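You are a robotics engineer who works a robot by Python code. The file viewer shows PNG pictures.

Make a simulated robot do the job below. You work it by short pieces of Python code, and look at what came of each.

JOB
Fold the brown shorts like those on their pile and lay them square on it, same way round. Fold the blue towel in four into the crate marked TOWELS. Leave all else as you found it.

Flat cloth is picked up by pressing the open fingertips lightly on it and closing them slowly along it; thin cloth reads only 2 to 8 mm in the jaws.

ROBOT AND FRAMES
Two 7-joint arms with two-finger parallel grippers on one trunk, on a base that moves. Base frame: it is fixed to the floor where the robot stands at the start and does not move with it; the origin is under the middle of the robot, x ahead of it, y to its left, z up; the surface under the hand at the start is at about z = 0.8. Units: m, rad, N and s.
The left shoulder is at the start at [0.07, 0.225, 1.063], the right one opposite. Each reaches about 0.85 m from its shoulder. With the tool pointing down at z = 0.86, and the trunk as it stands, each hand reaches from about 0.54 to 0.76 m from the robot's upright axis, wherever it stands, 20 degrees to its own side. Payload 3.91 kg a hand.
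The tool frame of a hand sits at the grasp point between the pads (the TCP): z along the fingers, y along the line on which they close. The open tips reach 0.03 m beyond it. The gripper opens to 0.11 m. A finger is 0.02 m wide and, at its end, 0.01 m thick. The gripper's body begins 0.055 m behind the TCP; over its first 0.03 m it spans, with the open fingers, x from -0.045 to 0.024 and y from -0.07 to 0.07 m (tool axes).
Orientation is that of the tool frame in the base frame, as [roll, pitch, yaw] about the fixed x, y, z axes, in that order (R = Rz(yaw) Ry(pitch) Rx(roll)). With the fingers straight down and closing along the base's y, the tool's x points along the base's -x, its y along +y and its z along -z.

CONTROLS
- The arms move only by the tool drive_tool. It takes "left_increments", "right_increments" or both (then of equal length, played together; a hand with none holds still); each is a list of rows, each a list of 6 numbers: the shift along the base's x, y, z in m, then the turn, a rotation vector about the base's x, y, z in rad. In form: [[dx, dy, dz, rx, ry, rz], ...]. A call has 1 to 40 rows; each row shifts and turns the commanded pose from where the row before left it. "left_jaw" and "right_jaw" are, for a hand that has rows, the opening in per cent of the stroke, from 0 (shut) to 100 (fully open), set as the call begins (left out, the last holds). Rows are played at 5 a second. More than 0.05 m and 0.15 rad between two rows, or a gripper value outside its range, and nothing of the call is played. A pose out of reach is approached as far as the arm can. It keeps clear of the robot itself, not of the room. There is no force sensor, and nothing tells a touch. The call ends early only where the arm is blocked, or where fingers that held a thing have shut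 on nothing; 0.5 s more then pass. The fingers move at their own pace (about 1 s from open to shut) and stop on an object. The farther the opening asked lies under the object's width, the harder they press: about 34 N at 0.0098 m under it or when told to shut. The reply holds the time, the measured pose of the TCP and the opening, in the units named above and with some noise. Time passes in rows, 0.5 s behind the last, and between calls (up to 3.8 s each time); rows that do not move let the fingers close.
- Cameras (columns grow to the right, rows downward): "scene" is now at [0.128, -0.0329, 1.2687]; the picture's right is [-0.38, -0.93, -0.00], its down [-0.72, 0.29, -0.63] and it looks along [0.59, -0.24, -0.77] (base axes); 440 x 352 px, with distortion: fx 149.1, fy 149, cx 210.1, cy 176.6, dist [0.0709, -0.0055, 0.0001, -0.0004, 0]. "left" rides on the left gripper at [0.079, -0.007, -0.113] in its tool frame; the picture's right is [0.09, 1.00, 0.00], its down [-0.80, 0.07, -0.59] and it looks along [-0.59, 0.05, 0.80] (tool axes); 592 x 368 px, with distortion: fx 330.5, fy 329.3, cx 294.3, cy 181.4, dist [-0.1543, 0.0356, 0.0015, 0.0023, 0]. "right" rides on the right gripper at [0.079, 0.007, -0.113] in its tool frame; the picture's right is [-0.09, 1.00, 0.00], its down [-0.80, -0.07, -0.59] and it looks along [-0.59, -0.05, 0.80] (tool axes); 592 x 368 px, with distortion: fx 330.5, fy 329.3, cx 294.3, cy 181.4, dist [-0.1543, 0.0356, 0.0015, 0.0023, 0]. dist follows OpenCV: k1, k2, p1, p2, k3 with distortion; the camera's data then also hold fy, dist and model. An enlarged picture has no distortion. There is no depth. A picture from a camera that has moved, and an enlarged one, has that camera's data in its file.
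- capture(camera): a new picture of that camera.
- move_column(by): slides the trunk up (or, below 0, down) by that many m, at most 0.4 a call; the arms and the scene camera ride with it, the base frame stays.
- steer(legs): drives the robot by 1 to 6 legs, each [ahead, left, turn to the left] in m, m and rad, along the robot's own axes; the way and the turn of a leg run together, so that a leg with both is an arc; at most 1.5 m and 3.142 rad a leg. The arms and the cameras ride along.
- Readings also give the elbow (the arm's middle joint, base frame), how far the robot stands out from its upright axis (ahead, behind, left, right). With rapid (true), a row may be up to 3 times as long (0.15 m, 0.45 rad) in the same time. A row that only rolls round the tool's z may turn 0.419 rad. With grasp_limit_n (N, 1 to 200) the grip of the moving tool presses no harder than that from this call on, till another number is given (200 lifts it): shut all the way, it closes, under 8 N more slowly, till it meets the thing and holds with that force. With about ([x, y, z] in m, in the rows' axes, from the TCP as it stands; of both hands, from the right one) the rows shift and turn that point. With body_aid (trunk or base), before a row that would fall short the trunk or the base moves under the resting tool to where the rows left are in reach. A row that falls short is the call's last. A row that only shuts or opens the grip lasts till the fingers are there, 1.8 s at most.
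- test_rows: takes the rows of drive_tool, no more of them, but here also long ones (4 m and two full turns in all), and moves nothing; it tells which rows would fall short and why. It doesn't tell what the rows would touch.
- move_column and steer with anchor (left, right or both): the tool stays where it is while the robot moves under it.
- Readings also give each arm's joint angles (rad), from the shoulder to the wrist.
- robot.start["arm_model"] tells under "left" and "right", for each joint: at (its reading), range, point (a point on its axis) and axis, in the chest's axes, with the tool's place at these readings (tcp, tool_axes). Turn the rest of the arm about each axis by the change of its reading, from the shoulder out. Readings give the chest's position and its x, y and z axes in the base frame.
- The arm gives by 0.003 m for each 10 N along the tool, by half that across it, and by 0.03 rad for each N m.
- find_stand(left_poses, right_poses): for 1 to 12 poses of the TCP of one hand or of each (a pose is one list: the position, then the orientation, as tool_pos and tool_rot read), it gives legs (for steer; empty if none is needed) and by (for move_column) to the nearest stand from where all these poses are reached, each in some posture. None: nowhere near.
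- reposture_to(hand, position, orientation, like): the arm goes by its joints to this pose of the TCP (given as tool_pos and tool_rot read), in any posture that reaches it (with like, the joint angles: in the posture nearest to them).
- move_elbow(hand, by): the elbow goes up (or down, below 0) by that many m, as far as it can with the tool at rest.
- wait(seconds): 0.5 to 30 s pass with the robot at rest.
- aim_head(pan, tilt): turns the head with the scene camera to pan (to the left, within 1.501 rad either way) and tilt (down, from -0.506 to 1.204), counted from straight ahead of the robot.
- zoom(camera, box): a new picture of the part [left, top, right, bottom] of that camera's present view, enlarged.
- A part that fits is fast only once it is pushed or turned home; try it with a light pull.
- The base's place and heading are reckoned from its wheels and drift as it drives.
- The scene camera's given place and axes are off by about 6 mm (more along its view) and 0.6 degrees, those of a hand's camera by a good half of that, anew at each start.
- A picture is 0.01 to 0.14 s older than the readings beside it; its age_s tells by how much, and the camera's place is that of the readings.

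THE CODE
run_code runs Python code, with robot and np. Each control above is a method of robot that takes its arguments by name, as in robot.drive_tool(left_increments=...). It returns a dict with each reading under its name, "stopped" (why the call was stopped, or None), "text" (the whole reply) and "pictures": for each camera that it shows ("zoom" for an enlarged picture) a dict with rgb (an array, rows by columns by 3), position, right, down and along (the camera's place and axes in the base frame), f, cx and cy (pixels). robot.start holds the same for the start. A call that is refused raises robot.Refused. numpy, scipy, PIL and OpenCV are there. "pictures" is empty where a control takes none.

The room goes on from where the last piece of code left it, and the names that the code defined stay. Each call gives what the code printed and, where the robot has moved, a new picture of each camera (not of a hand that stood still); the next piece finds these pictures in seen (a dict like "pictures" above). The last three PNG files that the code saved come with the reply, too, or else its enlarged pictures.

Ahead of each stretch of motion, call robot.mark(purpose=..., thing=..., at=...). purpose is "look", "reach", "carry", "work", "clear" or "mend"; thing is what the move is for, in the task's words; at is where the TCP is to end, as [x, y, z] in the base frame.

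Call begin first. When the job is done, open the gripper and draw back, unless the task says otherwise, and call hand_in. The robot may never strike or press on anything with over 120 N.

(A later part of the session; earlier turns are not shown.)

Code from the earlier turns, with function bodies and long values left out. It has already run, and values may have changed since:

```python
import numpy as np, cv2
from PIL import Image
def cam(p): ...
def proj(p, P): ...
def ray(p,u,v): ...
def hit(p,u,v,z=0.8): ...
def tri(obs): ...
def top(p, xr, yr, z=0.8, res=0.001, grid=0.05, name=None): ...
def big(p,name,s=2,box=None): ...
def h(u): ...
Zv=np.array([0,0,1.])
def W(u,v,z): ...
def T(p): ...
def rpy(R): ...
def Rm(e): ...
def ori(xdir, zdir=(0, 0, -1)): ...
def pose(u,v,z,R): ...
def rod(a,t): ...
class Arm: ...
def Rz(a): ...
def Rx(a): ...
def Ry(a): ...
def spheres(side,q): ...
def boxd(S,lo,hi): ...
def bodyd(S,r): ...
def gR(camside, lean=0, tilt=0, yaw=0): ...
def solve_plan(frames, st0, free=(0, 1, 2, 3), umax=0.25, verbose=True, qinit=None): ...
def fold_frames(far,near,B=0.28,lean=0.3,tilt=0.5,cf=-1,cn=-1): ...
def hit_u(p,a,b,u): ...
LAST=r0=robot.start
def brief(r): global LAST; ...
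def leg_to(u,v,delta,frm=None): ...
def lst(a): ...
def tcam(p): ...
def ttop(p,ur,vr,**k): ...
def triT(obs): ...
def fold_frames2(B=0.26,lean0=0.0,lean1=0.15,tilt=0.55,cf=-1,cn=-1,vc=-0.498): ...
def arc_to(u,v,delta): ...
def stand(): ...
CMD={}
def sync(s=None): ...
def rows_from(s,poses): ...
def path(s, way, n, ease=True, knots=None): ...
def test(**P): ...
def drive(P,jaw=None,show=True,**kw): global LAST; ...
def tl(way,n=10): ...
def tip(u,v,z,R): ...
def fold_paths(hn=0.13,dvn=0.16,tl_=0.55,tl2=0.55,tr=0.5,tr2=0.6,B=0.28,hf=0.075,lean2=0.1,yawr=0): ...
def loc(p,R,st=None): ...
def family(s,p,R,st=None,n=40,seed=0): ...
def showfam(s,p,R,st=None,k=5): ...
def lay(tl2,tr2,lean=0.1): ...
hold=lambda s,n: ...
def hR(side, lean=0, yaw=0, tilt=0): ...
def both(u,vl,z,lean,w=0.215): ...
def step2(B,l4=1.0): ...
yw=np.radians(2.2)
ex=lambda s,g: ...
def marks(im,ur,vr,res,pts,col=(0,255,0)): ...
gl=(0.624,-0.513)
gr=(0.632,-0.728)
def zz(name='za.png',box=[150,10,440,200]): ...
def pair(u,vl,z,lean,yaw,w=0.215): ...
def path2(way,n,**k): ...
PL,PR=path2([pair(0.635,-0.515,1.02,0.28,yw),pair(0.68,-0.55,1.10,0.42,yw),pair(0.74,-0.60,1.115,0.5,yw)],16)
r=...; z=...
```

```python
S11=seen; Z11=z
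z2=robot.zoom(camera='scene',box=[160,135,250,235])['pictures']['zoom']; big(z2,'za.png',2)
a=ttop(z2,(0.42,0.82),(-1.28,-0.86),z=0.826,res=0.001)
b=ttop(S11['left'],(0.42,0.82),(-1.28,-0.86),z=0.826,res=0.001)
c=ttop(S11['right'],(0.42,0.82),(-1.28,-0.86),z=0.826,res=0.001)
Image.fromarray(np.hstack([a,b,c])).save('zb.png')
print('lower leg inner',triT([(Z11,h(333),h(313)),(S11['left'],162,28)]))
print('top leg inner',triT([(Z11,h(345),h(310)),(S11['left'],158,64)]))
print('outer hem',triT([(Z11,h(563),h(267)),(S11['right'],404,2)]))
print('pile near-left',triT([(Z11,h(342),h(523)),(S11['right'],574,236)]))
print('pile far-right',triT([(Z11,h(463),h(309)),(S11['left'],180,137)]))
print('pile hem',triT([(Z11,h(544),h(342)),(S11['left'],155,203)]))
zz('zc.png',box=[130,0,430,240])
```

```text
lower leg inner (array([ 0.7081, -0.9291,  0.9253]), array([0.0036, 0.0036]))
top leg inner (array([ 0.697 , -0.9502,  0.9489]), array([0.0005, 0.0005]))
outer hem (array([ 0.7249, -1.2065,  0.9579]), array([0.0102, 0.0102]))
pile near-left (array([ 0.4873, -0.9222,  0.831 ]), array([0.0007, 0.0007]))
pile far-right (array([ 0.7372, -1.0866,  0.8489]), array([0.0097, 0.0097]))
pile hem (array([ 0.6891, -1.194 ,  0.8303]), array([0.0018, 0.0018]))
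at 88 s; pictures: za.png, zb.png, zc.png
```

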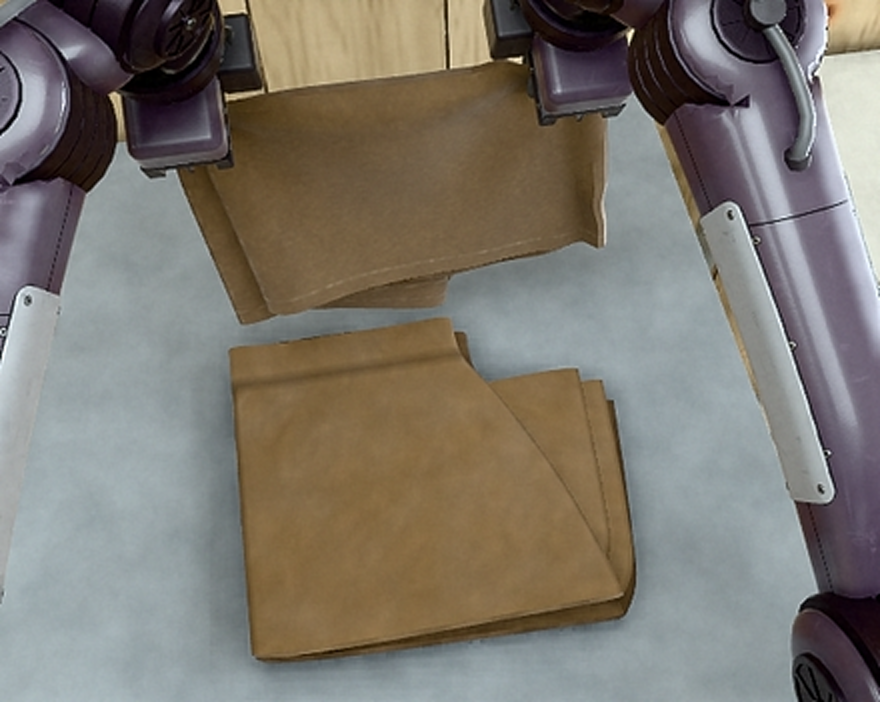

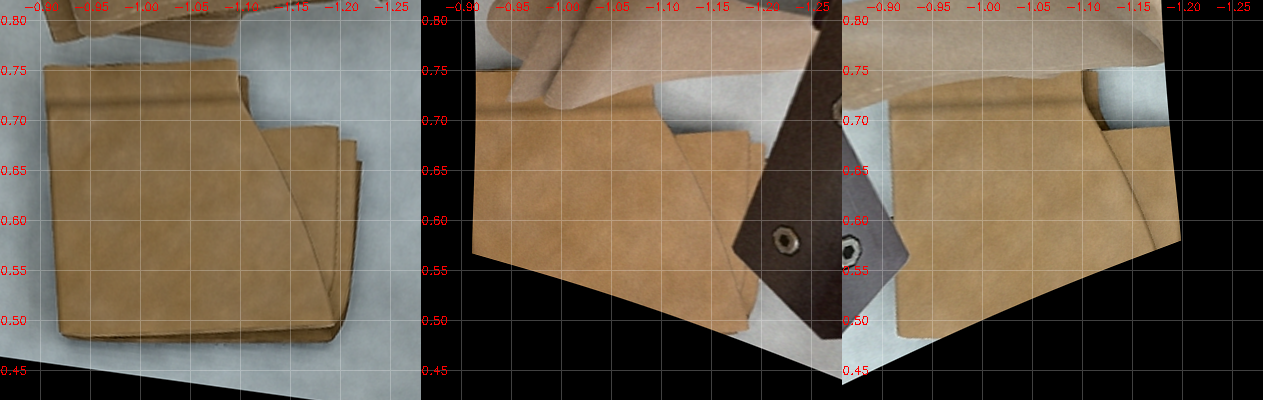

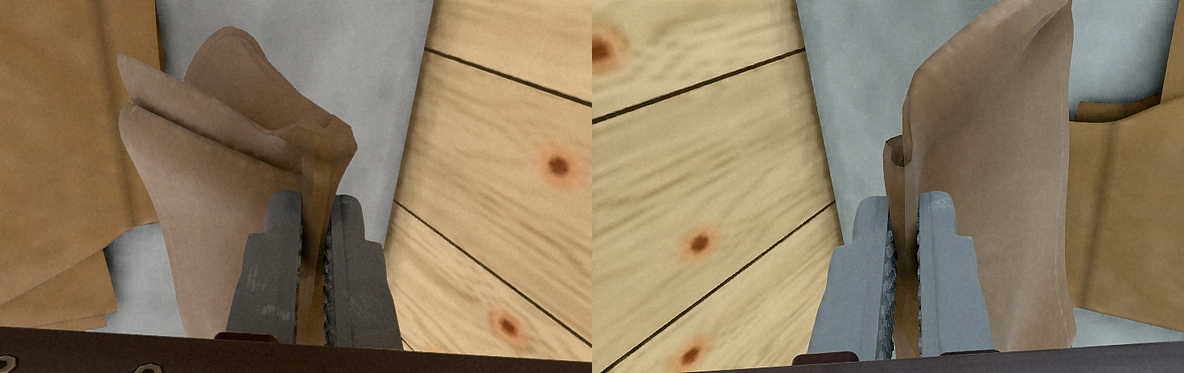

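```python
zp=0.83; yp=np.radians(2.2)
def pp(u,hh,lean): return pair(u,-0.955+(u-0.499)*np.tan(yp),zp+hh,lean,yp)
way=[pp(0.80,0.272,0.58),pp(0.778,0.23,0.62),pp(0.735,0.193,0.68),pp(0.64,0.16,0.8),pp(0.563,0.10,0.95),pp(0.518,0.05,1.06),pp(0.502,0.026,1.1)]
PL,PR=path2(way,32,knots=[0,0.16,0.29,0.41,0.59,0.77,0.91,1.0])
t=test(left=PL,right=PR)
if 'every row' in t['text']:
    robot.mark(purpose='carry',thing='brown shorts',at=lst(W(*PL[-1][0])))
    r=drive({'left':PL,'right':PR})
    z=robot.zoom(camera='scene',box=[160,160,255,245])['pictures']['zoom']; big(z,'za.png',2)
```

```text
TEST: every row is in reach
t 95.2 stopped None
left T [ 0.4746 -0.9551  0.8703] open 0.0072 q [0.318, 0.405, -1.864, 1.419, 1.382, -0.703, -0.833]
right T [ 0.4827 -1.1691  0.871 ] open 0.0072 q [-0.079, 0.585, -1.264, 1.588, 1.023, -0.316, -0.97]
base [ 0.108 -1.037] delta 0.4 chest z 1.4018
left joints allow a turn about the tool's z of : [2.269, -4.538]
right joints allow a turn about the tool's z of : [4.712, -2.269]
  err left [-0.7  0.8  0.7] [ 0.002  0.002 -0.002] open 0.0072
  err right [-0.9  1.7  1.4] [-0.     0.     0.002] open 0.0072
at 95 s; pictures: scene, right, left, za.png
```

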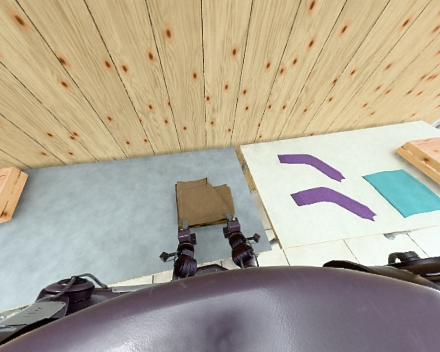

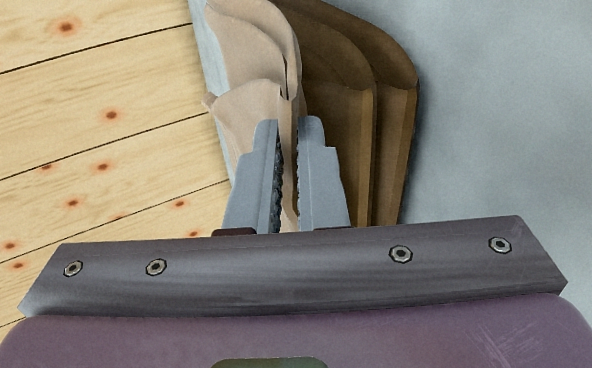

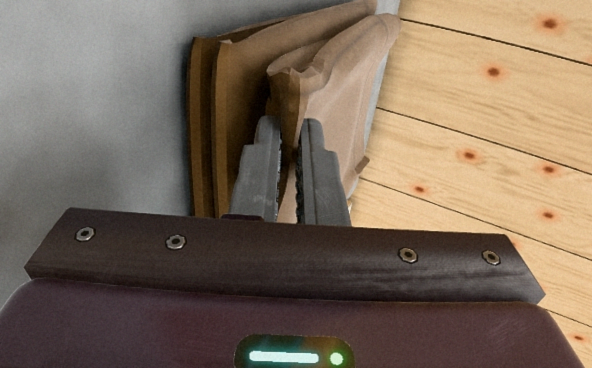

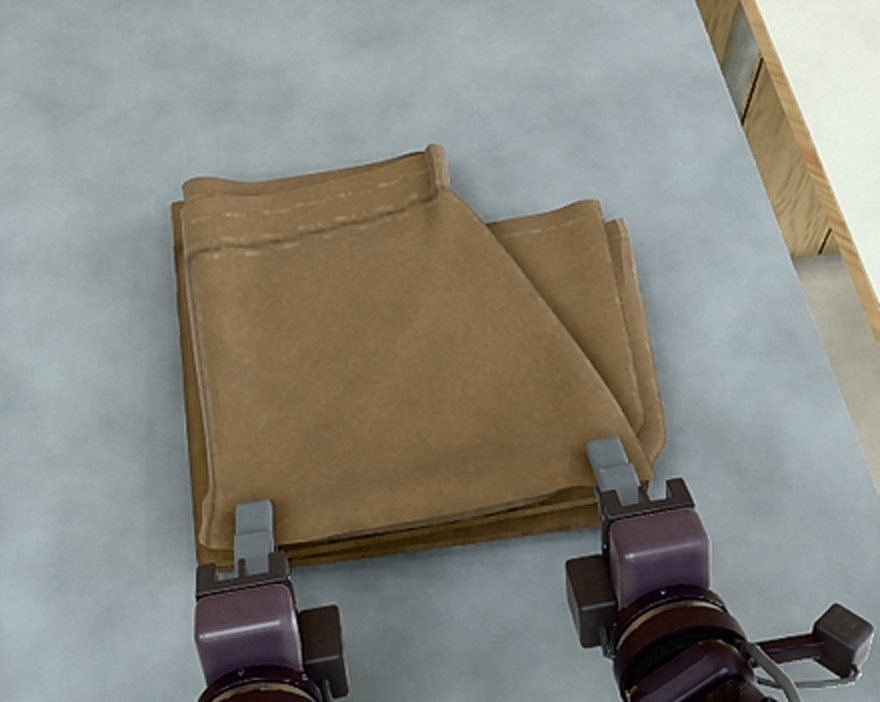

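```python
S12=seen
ur=(0.42,0.82); vr=(-1.28,-0.86)
a=ttop(z2,ur,vr,z=0.828,res=0.0007); b=ttop(z,ur,vr,z=0.841,res=0.0007)
Image.fromarray(np.hstack([a,b])).save('za.png')
za=robot.zoom(camera='left',box=[160,0,430,200])['pictures']['zoom']; zb=robot.zoom(camera='right',box=[170,0,440,200])['pictures']['zoom']
Image.fromarray(np.hstack([za['rgb'],zb['rgb']])).save('zb.png')
print('pile top near-left',triT([(z2,h(254),h(657)),(S12['left'],219,41)]))
print('pile top near-right',triT([(z2,h(622),h(596)),(S12['right'],372,84)]))
```

```text
pile top near-left (array([ 0.4914, -0.9159,  0.8163]), array([0.0032, 0.0032]))
pile top near-right (array([ 0.4946, -1.1931,  0.824 ]), array([0.0002, 0.0002]))
at 95 s; pictures: za.png, zb.png
```

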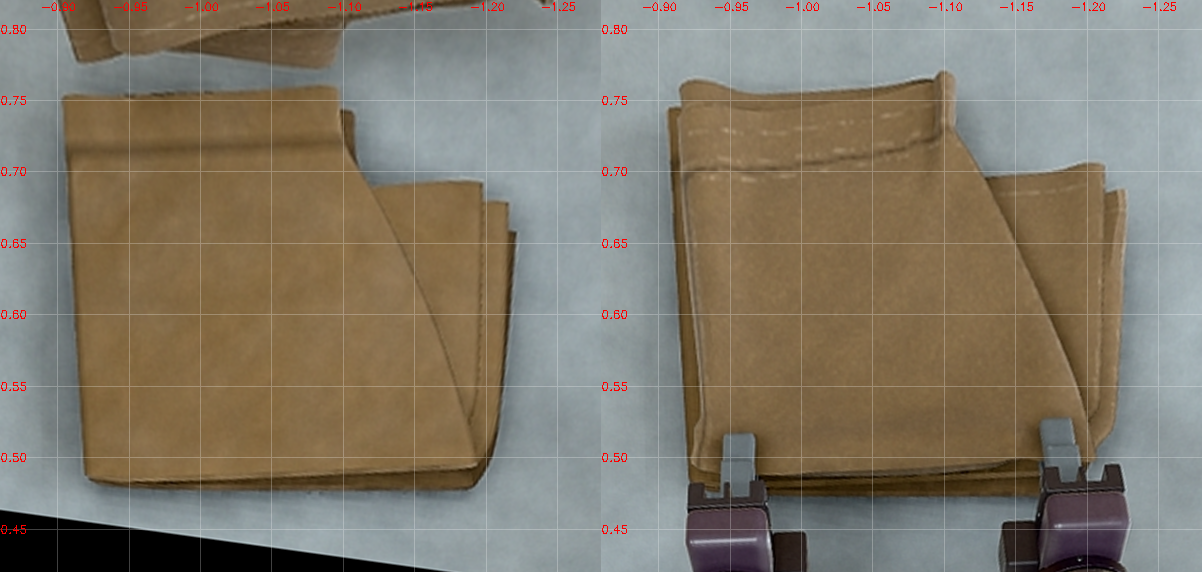

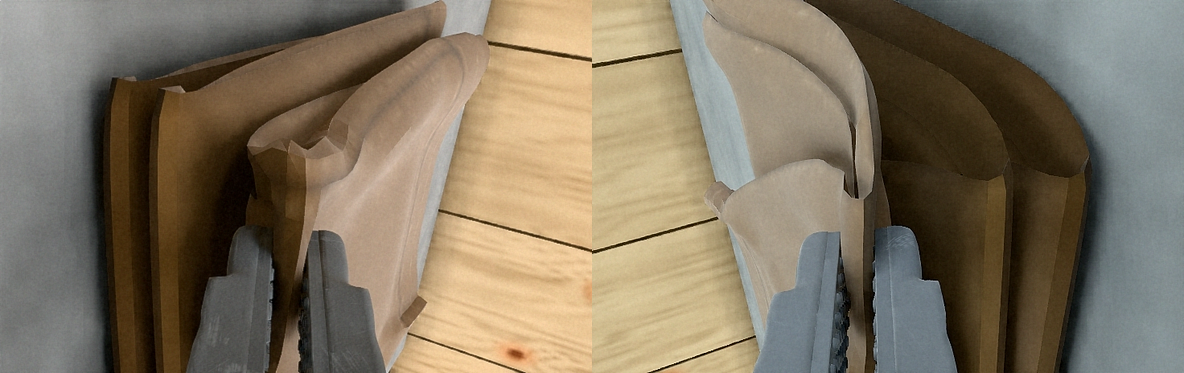

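```python
def pq(u,z_,lean): return pair(u,-0.952,z_,lean,yp)
PL,PR=path2([pq(0.497,0.844,1.1)],3)
robot.mark(purpose='carry',thing='brown shorts',at=lst(W(*PL[-1][0])))
r=drive({'left':PL,'right':PR},show=False)
P=path2([pq(0.465,0.846,1.1),pq(0.445,0.865,1.0),pq(0.44,0.93,0.7)],11,knots=[0,0.4,0.65,1])
PL=hold('left',3)+P[0]; PR=hold('right',3)+P[1]
t=test(left=PL,right=PR)
if 'every row' in t['text']:
    robot.mark(purpose='clear',thing='brown shorts',at=lst(W(*PL[-1][0])))
    r=drive({'left':PL,'right':PR},jaw={'left':0.022,'right':0.022})
    z=robot.zoom(camera='scene',box=[160,160,255,245])['pictures']['zoom']; big(z,'za.png',2)
    a=ttop(z2,ur,vr,z=0.823,res=0.0007); b=ttop(z,ur,vr,z=0.835,res=0.0007)
    Image.fromarray(np.hstack([a,b])).save('zb.png')
```

```text
err left [-0.9  0.3  1.1] [ 0.002  0.    -0.002] open 0.0072
  err right [-1.5  1.7  0.7] [ 0.    -0.002  0.002] open 0.0072
TEST: every row is in reach
t 104.9 stopped None
left T [ 0.4201 -0.9522  0.9527] open 0.0223 q [-0.124, 0.52, -1.279, 2.053, 1.271, -0.878, -1.48]
right T [ 0.4277 -1.1661  0.954 ] open 0.0223 q [-0.15, 0.778, -1.208, 2.155, 1.002, -0.878, -1.218]
base [ 0.108 -1.037] delta 0.4 chest z 1.4012
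left joints allow a turn about the tool's z of : [1.571, -4.538]
right joints allow a turn about the tool's z of : [4.712, -2.793]
  err left [-0.5  0.5 -0.2] [-0.002  0.    -0.006] open 0.0223
  err right [-1.3  1.5  1.1] [ 0.002 -0.006  0.004] open 0.0223
at 105 s; pictures: scene, right, left, za.png, zb.png
```

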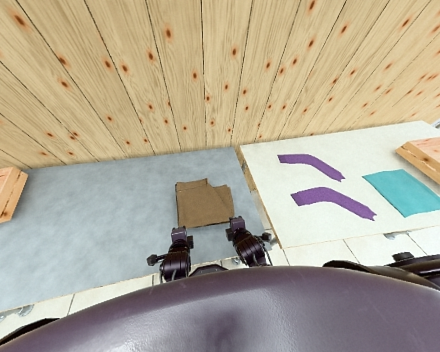

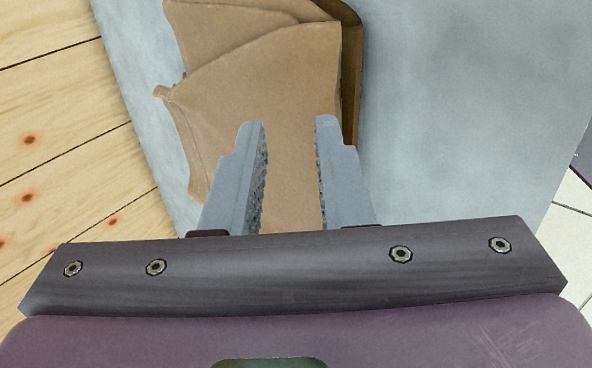

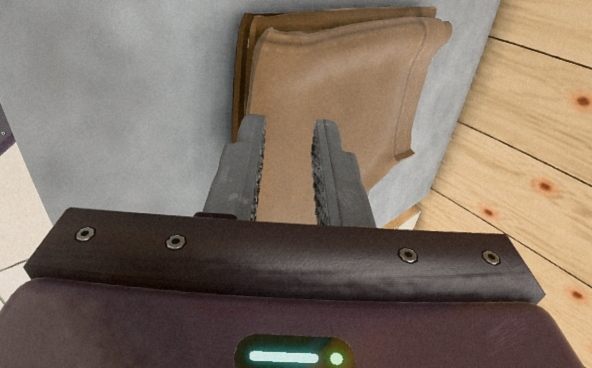

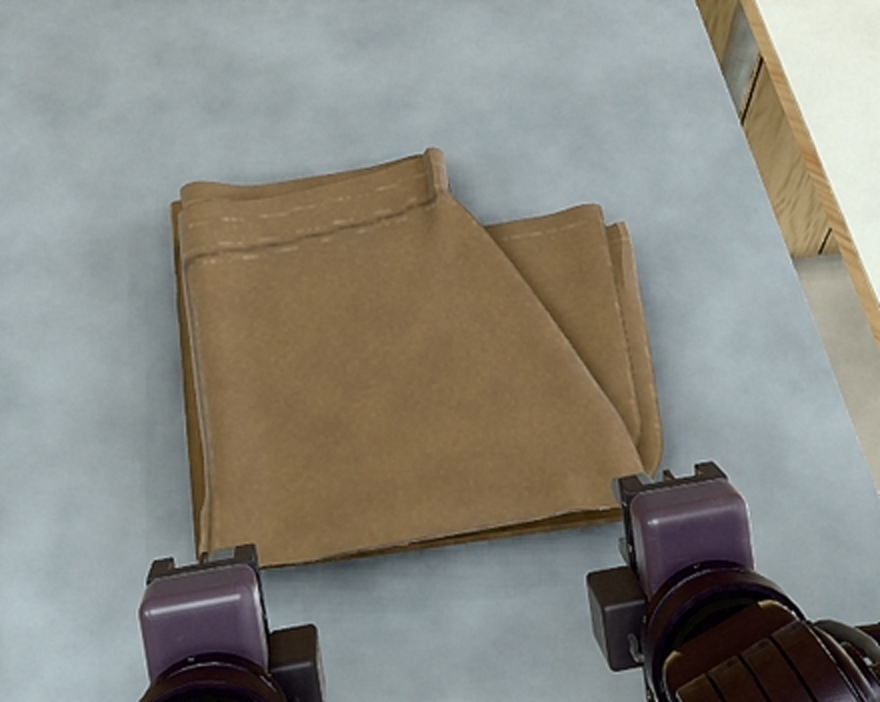

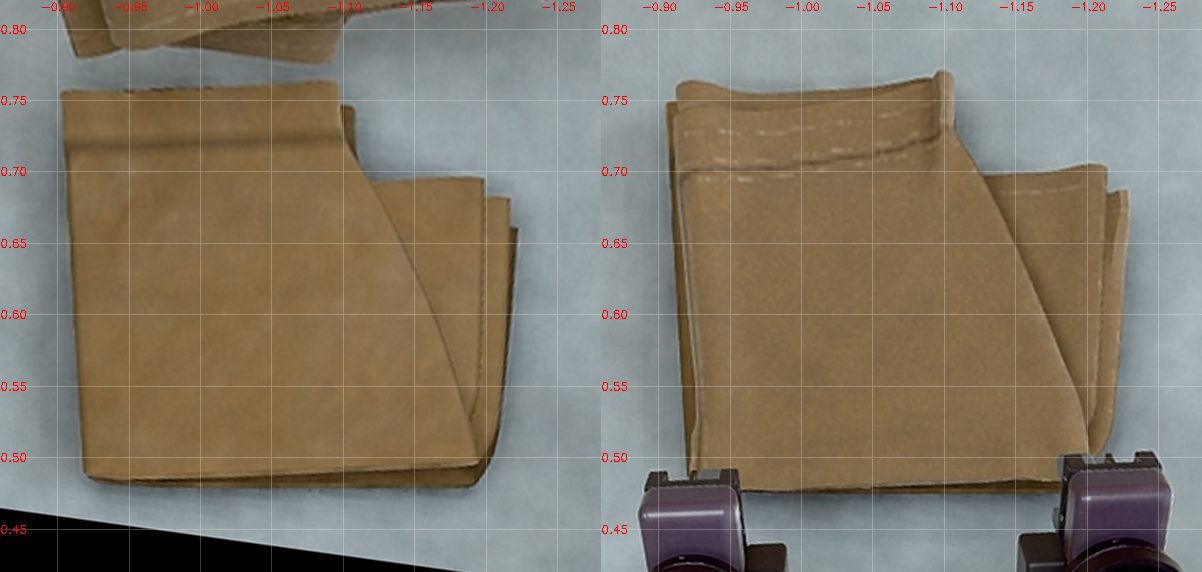

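```python
S13=seen; Z13=z
za=robot.zoom(camera='left',box=[360,115,460,180])['pictures']['zoom']; zb=robot.zoom(camera='right',box=[120,55,230,125])['pictures']['zoom']
Image.fromarray(np.hstack([za['rgb'][:360],zb['rgb'][:360]])).save('za.png')
zc=robot.zoom(camera='left',box=[225,0,465,150])['pictures']['zoom']; big(zc,'zb.png',2)
zd=robot.zoom(camera='scene',box=[190,168,225,196])['pictures']['zoom']; big(zd,'zc.png',2)
```

```text
at 105 s; pictures: za.png, zb.png, zc.png
```

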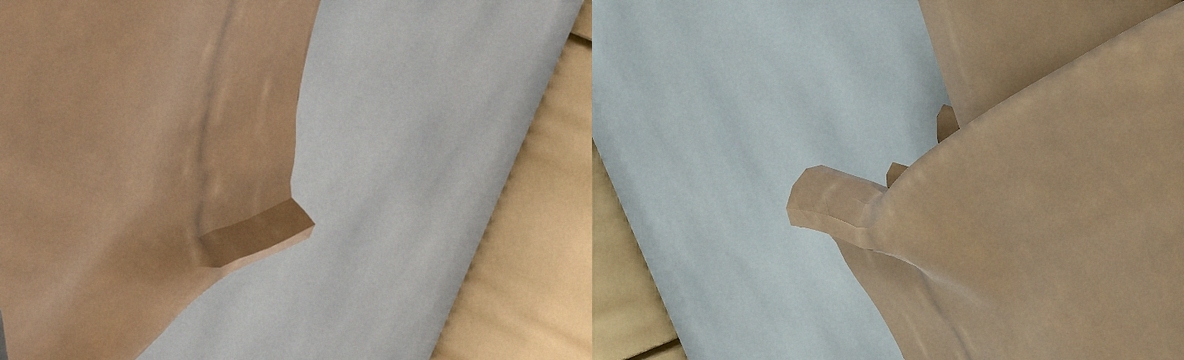

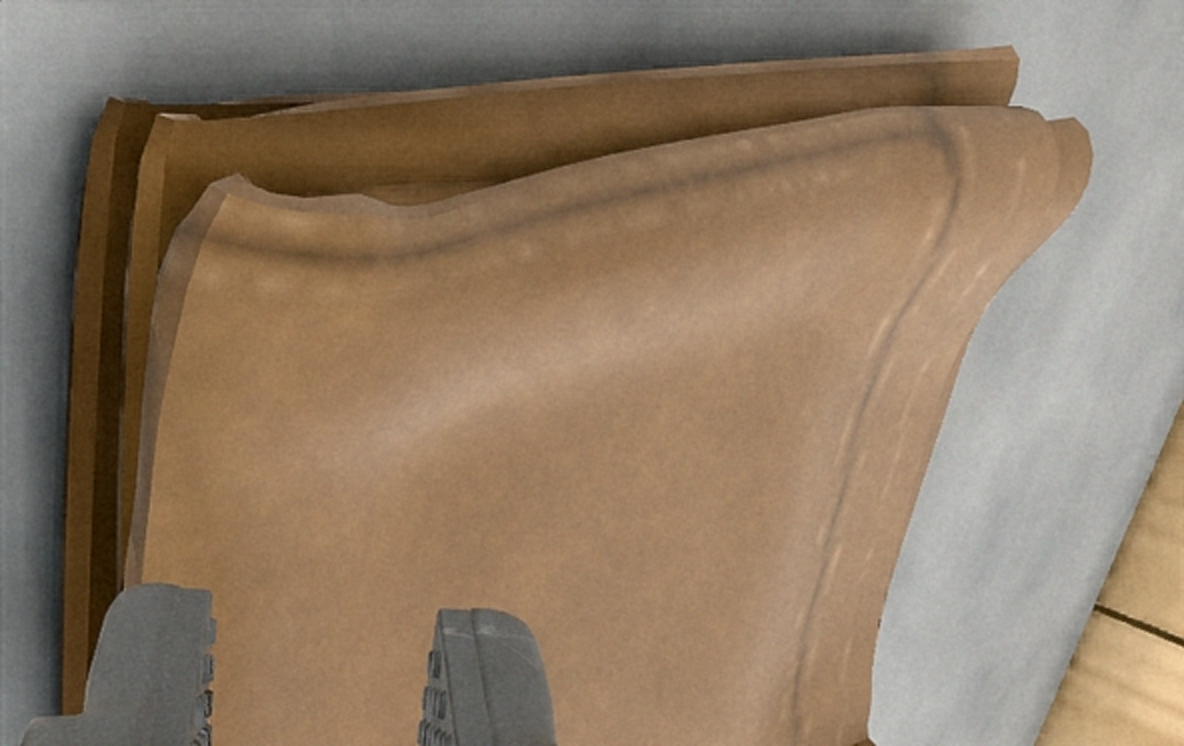

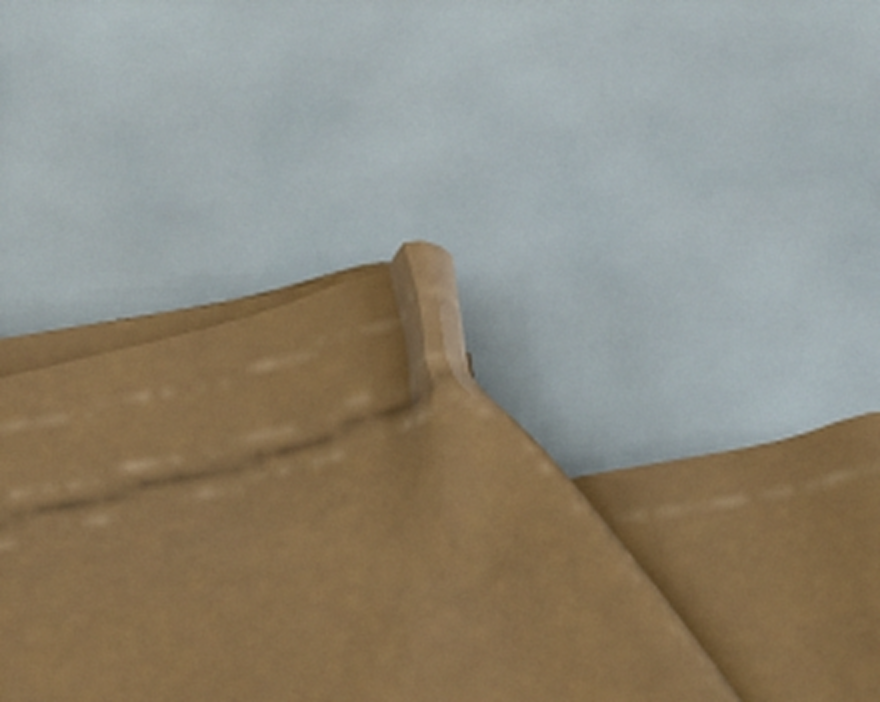

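```python
d,a=leg_to(0.03,0.0,0); print(d,a)
robot.mark(purpose='reach',thing='blue towel',at=lst(W(0.342,0.085,0.953)))
r=robot.steer(legs=[[float(d[0]),float(d[1]),0.0]]); brief(r); sync()
z=robot.zoom(camera='scene',box=[110,140,250,252])['pictures']['zoom']; big(z,'za.png',2); Z14=z
ttop(z,(0.28,1.08),(-0.3,0.45),z=0.803,res=0.001,name='zb.png')
```

```text
[-0.07102841  1.03800239] -0.006889357189106882
t 111.0 stopped None
left T [0.3305 0.0887 0.9528] open 0.0223 q [-0.124, 0.522, -1.279, 2.053, 1.269, -0.88, -1.478]
right T [ 0.3422 -0.1252  0.9543] open 0.0223 q [-0.15, 0.778, -1.208, 2.155, 1.004, -0.878, -1.22]
base [0.022 0.002] delta 2.2 chest z 1.4012
at 111 s; pictures: scene, right, left, za.png, zb.png
```

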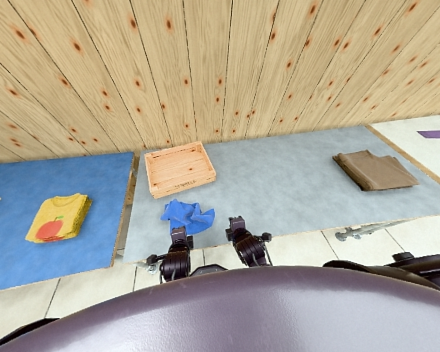

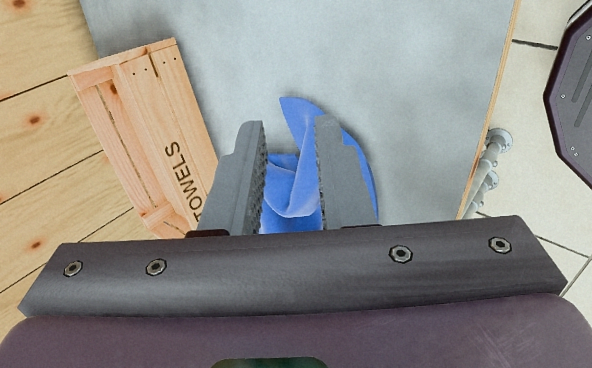

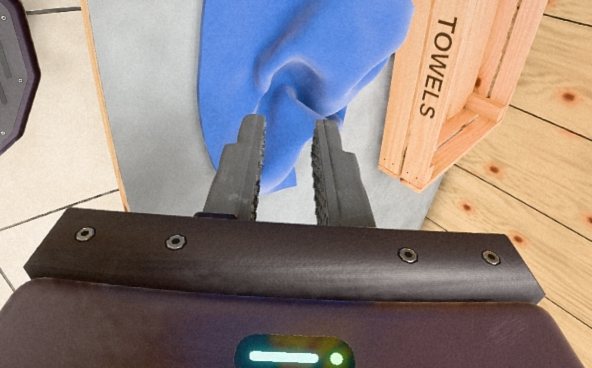

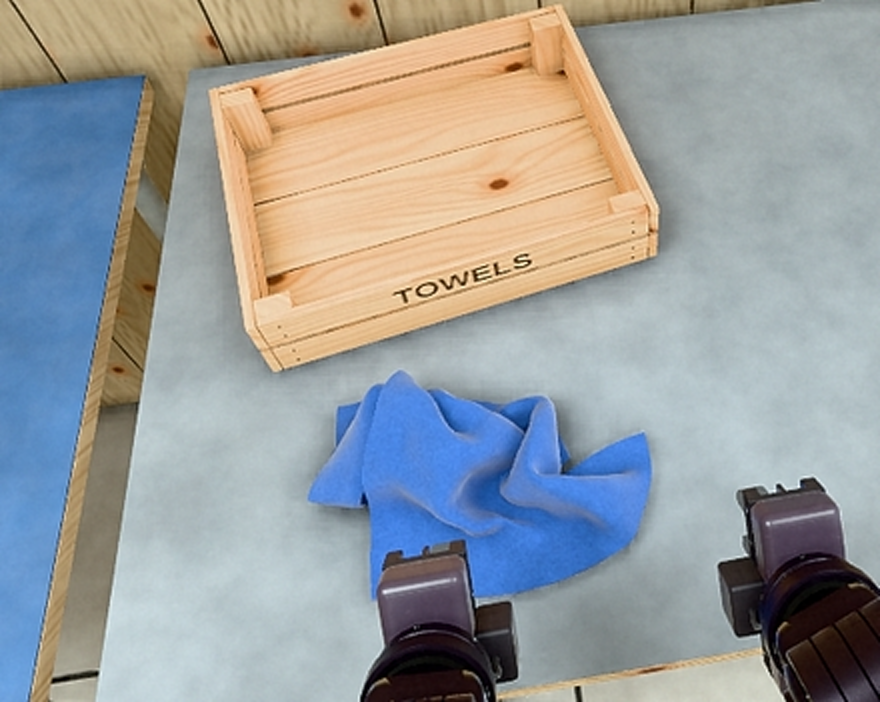

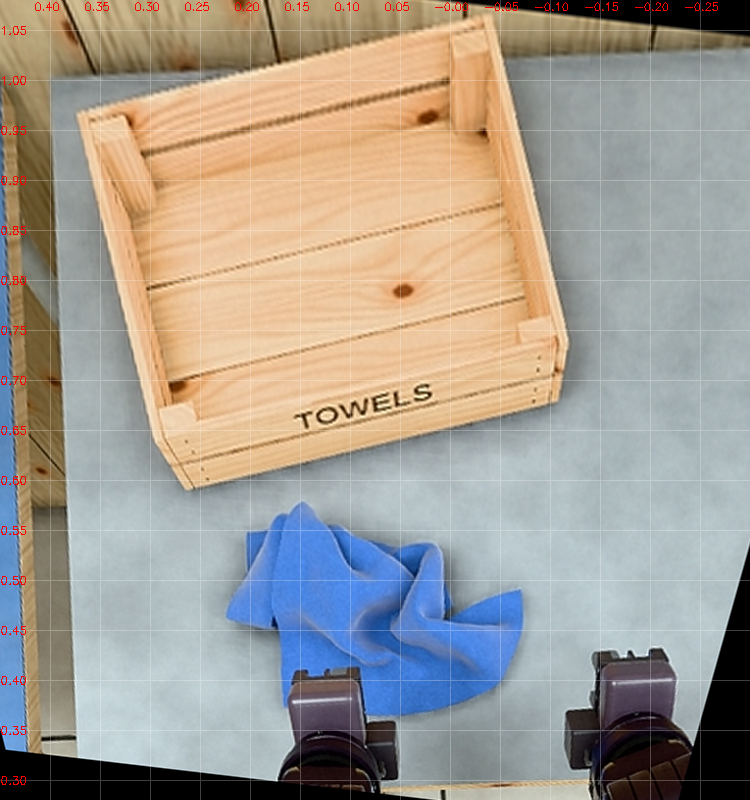

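```python
S14=seen
TH=np.radians(-13.25)
U=np.array([np.cos(TH),np.sin(TH),0]); V=np.array([-np.sin(TH),np.cos(TH),0]); RT=np.stack([U,V,Zv],1)
sync(); print(stand())
def xR(deg,lean=0,tilt=0):
    a=np.radians(deg); x=np.array([np.cos(a),np.sin(a),0]); z=np.array([0,0,-1.])
    return Rx(tilt)@Ry(-lean)@np.stack([x,np.cross(z,x),z],1)
PL=path('left',[tip(0.408,0.131,0.875,xR(86))],12)
PR=path('right',[tip(0.468,-0.062,0.885,xR(192))],12)
print(max(np.linalg.norm(a[3:]) for a in rows_from('right',PR)))
t=test(left=PL+[tip(0.408,0.131,0.80,xR(86))],right=PR+[tip(0.468,-0.062,0.80,xR(192))])
```

```text
[np.float64(0.022761546145462882), np.float64(-0.004605650558603412), np.float64(-0.005743874110751335), np.float64(0.33420000000000005)]
0.16215093937842714
TEST: every row is in reach
at 111 s; pictures: scene
```

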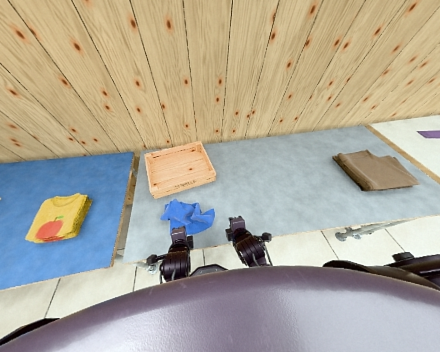

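```python
PL=path('left',[tip(0.408,0.131,0.865,xR(86))],14)
PR=path('right',[tip(0.468,-0.062,0.88,xR(192))],14)
robot.mark(purpose='reach',thing='blue towel',at=lst(W(*PL[-1][0])))
r=drive({'left':PL,'right':PR},jaw={'left':0.042,'right':0.042})
```

```text
t 115.0 stopped None
left T [0.4079 0.1314 0.8947] open 0.0423 q [-0.169, 0.061, -0.314, 1.761, 0.202, -1.583, -1.515]
right T [ 0.4688 -0.0619  0.9096] open 0.0423 q [0.218, -0.117, -0.614, 1.335, 1.189, -1.599, -0.785]
base [0.022 0.001] delta -0.3 chest z 1.4013
left joints allow a turn about the tool's z of : [2.793, -5.411]
right joints allow a turn about the tool's z of : [0.0, -4.363]
  err left [-0.1  0.4 -0.3] [ 0.003  0.003 -0.003] open 0.0423
  err right [ 0.8  0.1 -0.4] [-0.004  0.001 -0.001] open 0.0423
at 115 s; pictures: scene, right, left
```

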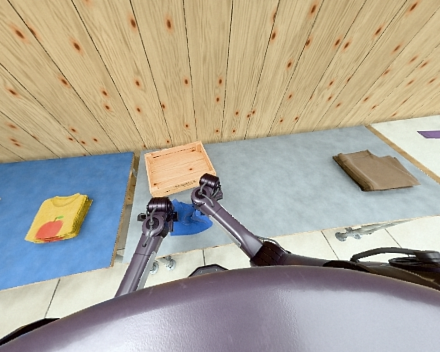

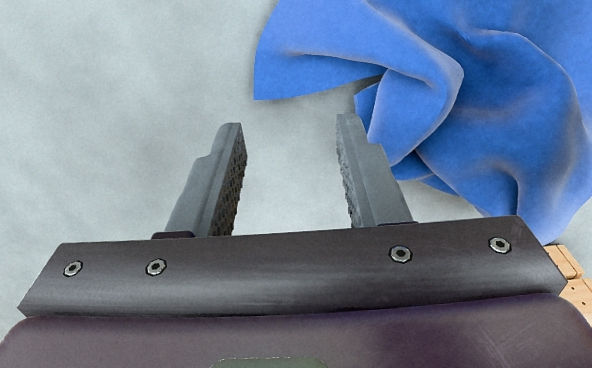

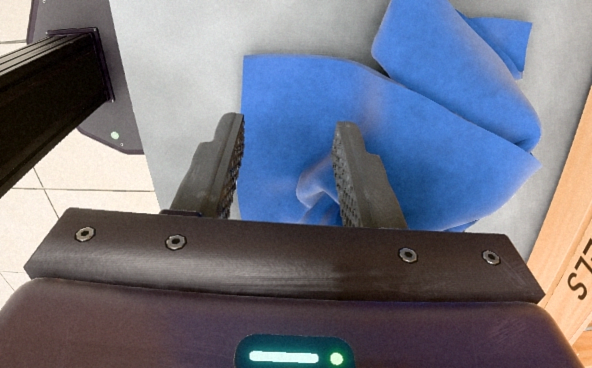

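```python
S15=seen
a=ttop(S15['left'],(0.34,0.60),(0.03,0.25),z=0.801,res=0.0005,grid=0.02)
b=ttop(S15['right'],(0.34,0.60),(-0.13,0.09),z=0.801,res=0.0005,grid=0.02)
Image.fromarray(np.hstack([a,b])).save('za.png')
print('c2',triT([(S15['right'],253.5,99.5),(S14['right'],279,97)]),triT([(S15['right'],253.5,99.5),(Z14,h(645),h(433))]))
print('c1',T(hit(S15['left'],244,55,0.801)))
```

```text
c2 (array([ 0.4808, -0.0898,  0.8132]), array([0.0012, 0.0012])) (array([ 0.3586, -0.0644,  1.1005]), array([0.0009, 0.0009]))
c1 [0.37626164 0.15459577 0.801     ]
at 115 s; pictures: za.png
```

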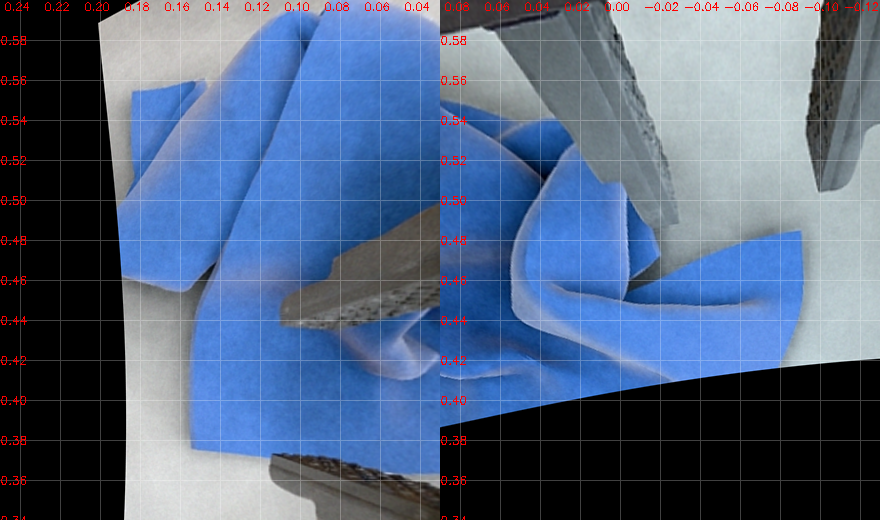

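```python
gl=(0.401,0.141); gr=(0.4665,-0.064)
PL=path('left',[tip(*gl,0.83,xR(85)),tip(*gl,0.7993,xR(85))],7)
PR=path('right',[tip(gr[0]+0.003,gr[1],0.84,xR(195)),tip(*gr,0.7993,xR(195))],7)
robot.mark(purpose='reach',thing='blue towel',at=lst(W(*PL[-1][0])))
r=drive({'left':PL,'right':PR},jaw={'left':0.036,'right':0.036})
zz();
```

```text
t 117.5 stopped None
left T [0.4019 0.1414 0.8332] open 0.0362 q [-0.182, 0.019, -0.244, 1.583, 0.15, -1.395, -1.553]
right T [ 0.4669 -0.0641  0.8327] open 0.0362 q [0.113, -0.147, -0.401, 1.222, 0.429, -1.361, -0.272]
base [0.022 0.001] delta -0.3 chest z 1.402
left joints allow a turn about the tool's z of : [4.189, -1.396]
right joints allow a turn about the tool's z of : [0.0, -5.585]
  err left [0.9 0.4 3.9] [-0.    -0.006 -0.002] open 0.0362
  err right [ 0.4 -0.1  3.4] [ 0.004 -0.003 -0.005] open 0.0362
at 118 s; pictures: scene, right, left, za.png
```

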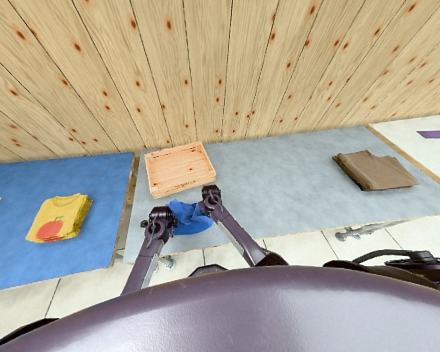

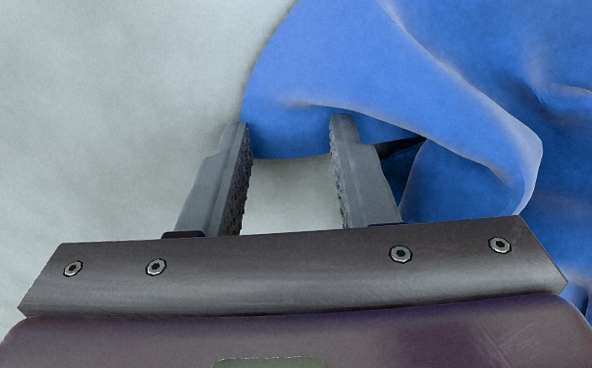

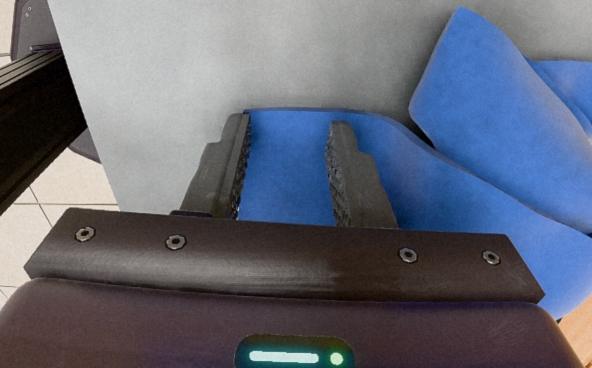

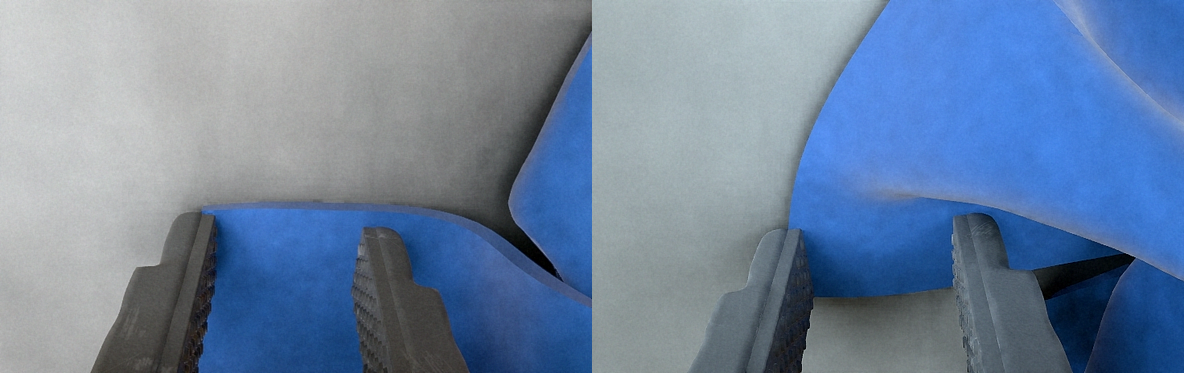

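```python
PL=[tip(*gl,0.8012,xR(85))]*10; PR=[tip(*gr,0.8010,xR(195))]*10
r=drive({'left':PL,'right':PR},jaw={'left':0,'right':0},grasp_limit_n=7.9)
zz();
```

```text
t 120.0 stopped None
left T [0.4028 0.1415 0.8337] open 0.0139 q [-0.185, 0.019, -0.243, 1.592, 0.148, -1.395, -1.552]
right T [ 0.4673 -0.064   0.8331] open 0.0081 q [0.112, -0.143, -0.407, 1.23, 0.431, -1.365, -0.272]
base [0.022 0.001] delta -0.3 chest z 1.4016
left joints allow a turn about the tool's z of : [4.189, -1.396]
right joints allow a turn about the tool's z of : [0.0, -5.585]
  err left [1.8 0.5 2.5] [-0.003 -0.008  0.001] open 0.0139
  err right [0.8 0.  2.1] [ 0.002 -0.002 -0.003] open 0.0081
at 120 s; pictures: scene, right, left, za.png
```

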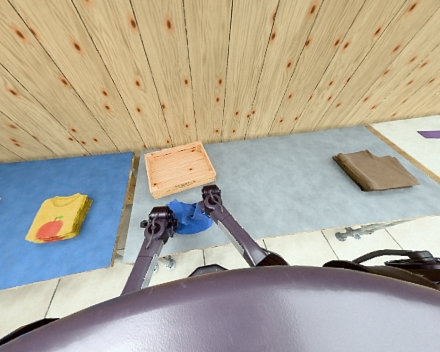

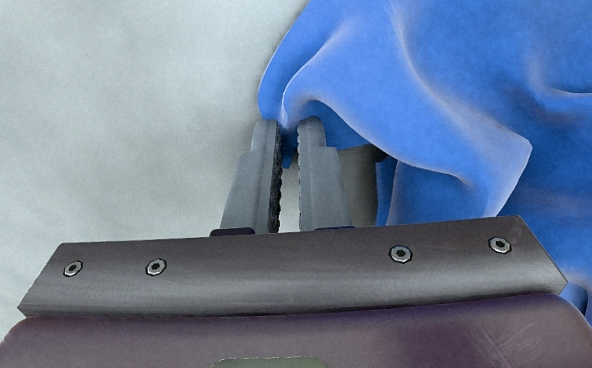

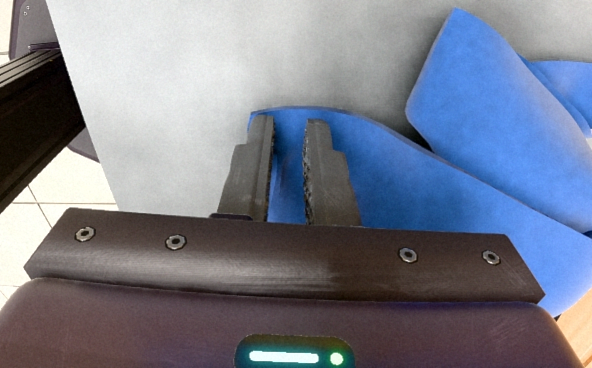

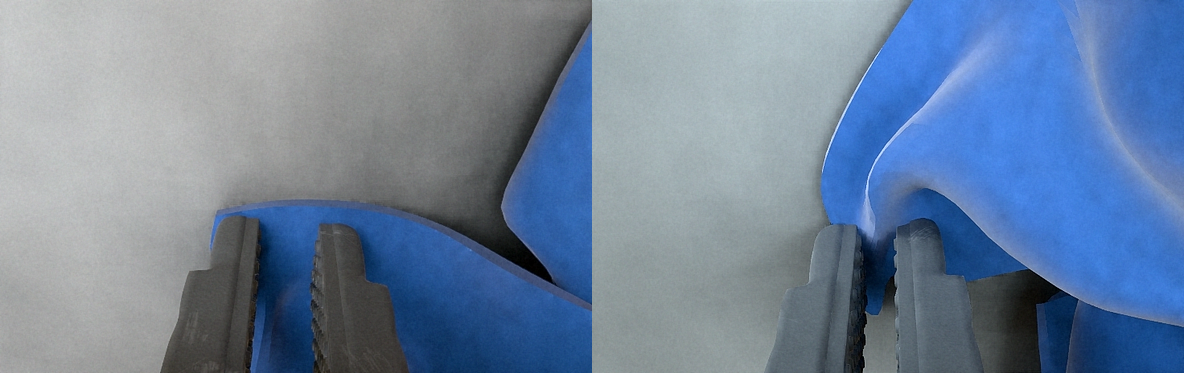

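```python
za=robot.zoom(camera='left',box=[215,85,365,230])['pictures']['zoom']; big(za,'za.png',2)
```

```text
at 120 s; pictures: za.png
```

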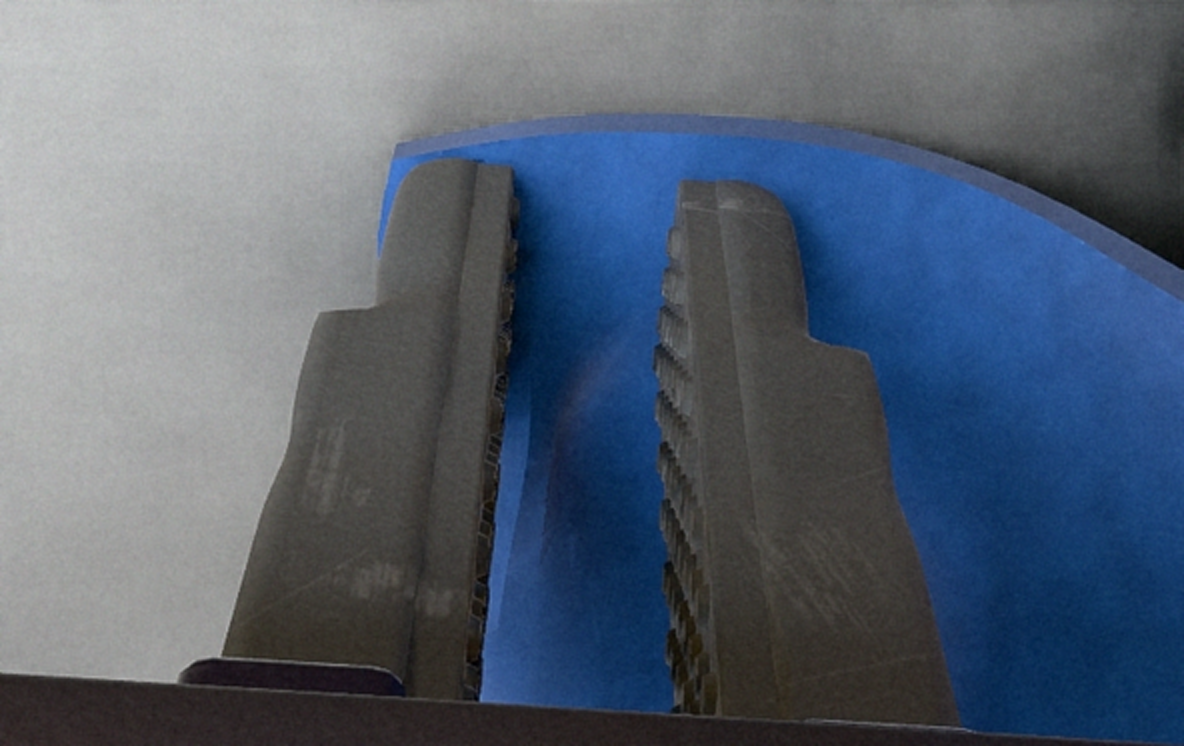

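```python
gl=(0.4165,0.139); Rl=xR(85,-0.008)
PL=[tip(0.402,0.141,0.808,xR(85)),tip(0.408,0.14,0.816,xR(85)),tip(0.414,0.139,0.818,Rl),tip(*gl,0.816,Rl),tip(*gl,0.810,Rl),tip(*gl,0.803,Rl),tip(*gl,0.7998,Rl)]
PR=[tip(*gr,0.802,xR(195))]*7
robot.mark(purpose='mend',thing='blue towel',at=lst(W(*PL[-1][0])))
r=drive({'left':PL,'right':PR},jaw={'left':0.052,'right':0},grasp_limit_n=30)
zz();
```

```text
t 121.9 stopped None
left T [0.4168 0.1395 0.8335] open 0.0516 q [-0.131, 0.007, -0.236, 1.539, 0.133, -1.41, -1.545]
right T [ 0.4672 -0.0639  0.8333] open 0.0035 q [0.113, -0.141, -0.414, 1.229, 0.435, -1.365, -0.269]
base [0.022 0.001] delta -0.3 chest z 1.4018
left joints allow a turn about the tool's z of : [4.189, -1.396]
right joints allow a turn about the tool's z of : [0.0, -5.585]
  err left [0.1 0.5 3.7] [-0.002 -0.002  0.001] open 0.0516
  err right [0.7 0.1 1.3] [-0.001 -0.003 -0.004] open 0.0035
at 122 s; pictures: scene, right, left, za.png
```

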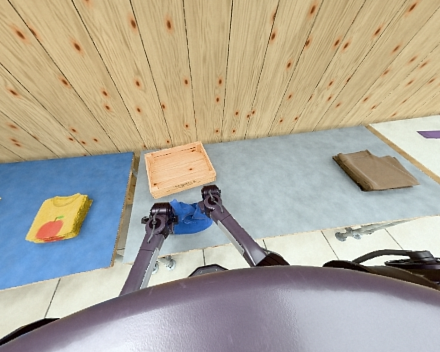

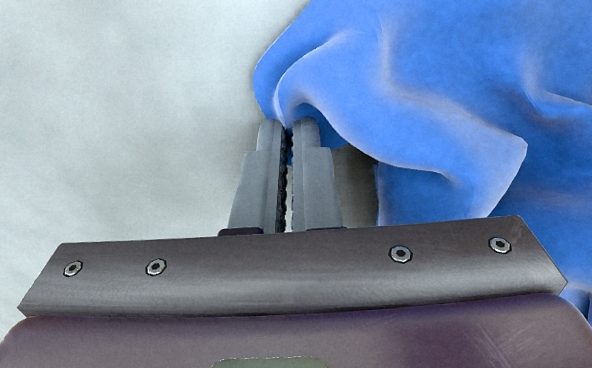

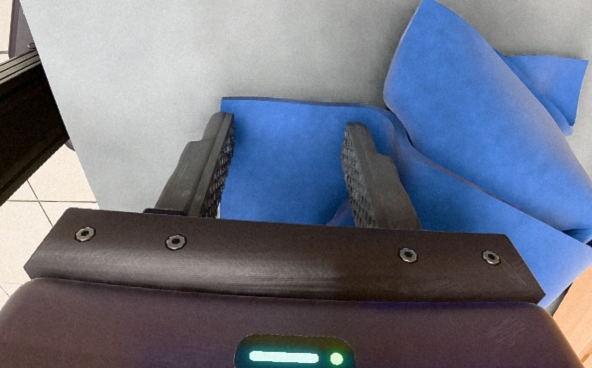

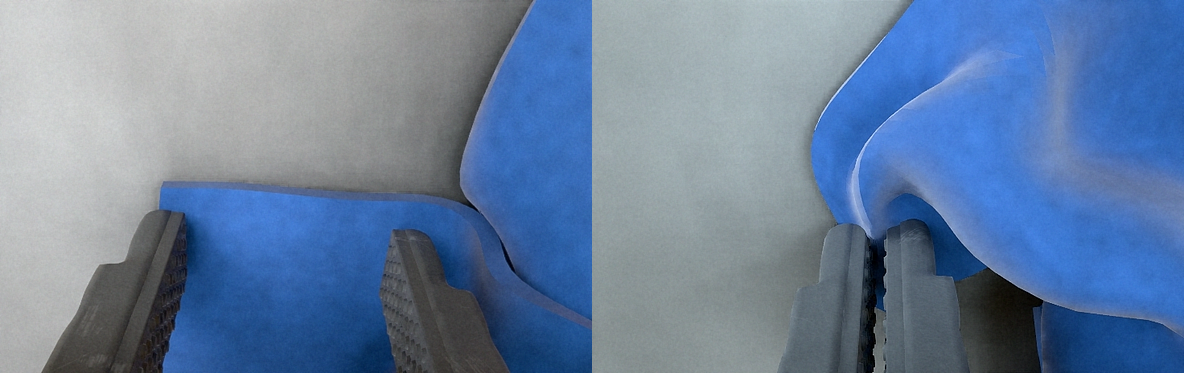

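```python
PL=[tip(*gl,0.8,Rl)]*10
r=drive({'left':PL},jaw={'left':0},grasp_limit_n=7.9)
za=robot.zoom(camera='left',box=[190,60,400,230])['pictures']['zoom']; big(za,'za.png',1.5)
```

```text
t 127.8 stopped None
left T [0.4184 0.1394 0.8334] open 0.0055 q [-0.129, 0.007, -0.236, 1.538, 0.129, -1.408, -1.539]
right T [ 0.4674 -0.064   0.8332] open 0.0035 q [0.113, -0.141, -0.414, 1.229, 0.436, -1.368, -0.269]
base [0.022 0.001] delta -0.3 chest z 1.4016
left joints allow a turn about the tool's z of : [4.189, -1.396]
  err left [1.6 0.4 3.4] [-0.002 -0.006  0.001] open 0.0055
at 128 s; pictures: scene, left, za.png
```

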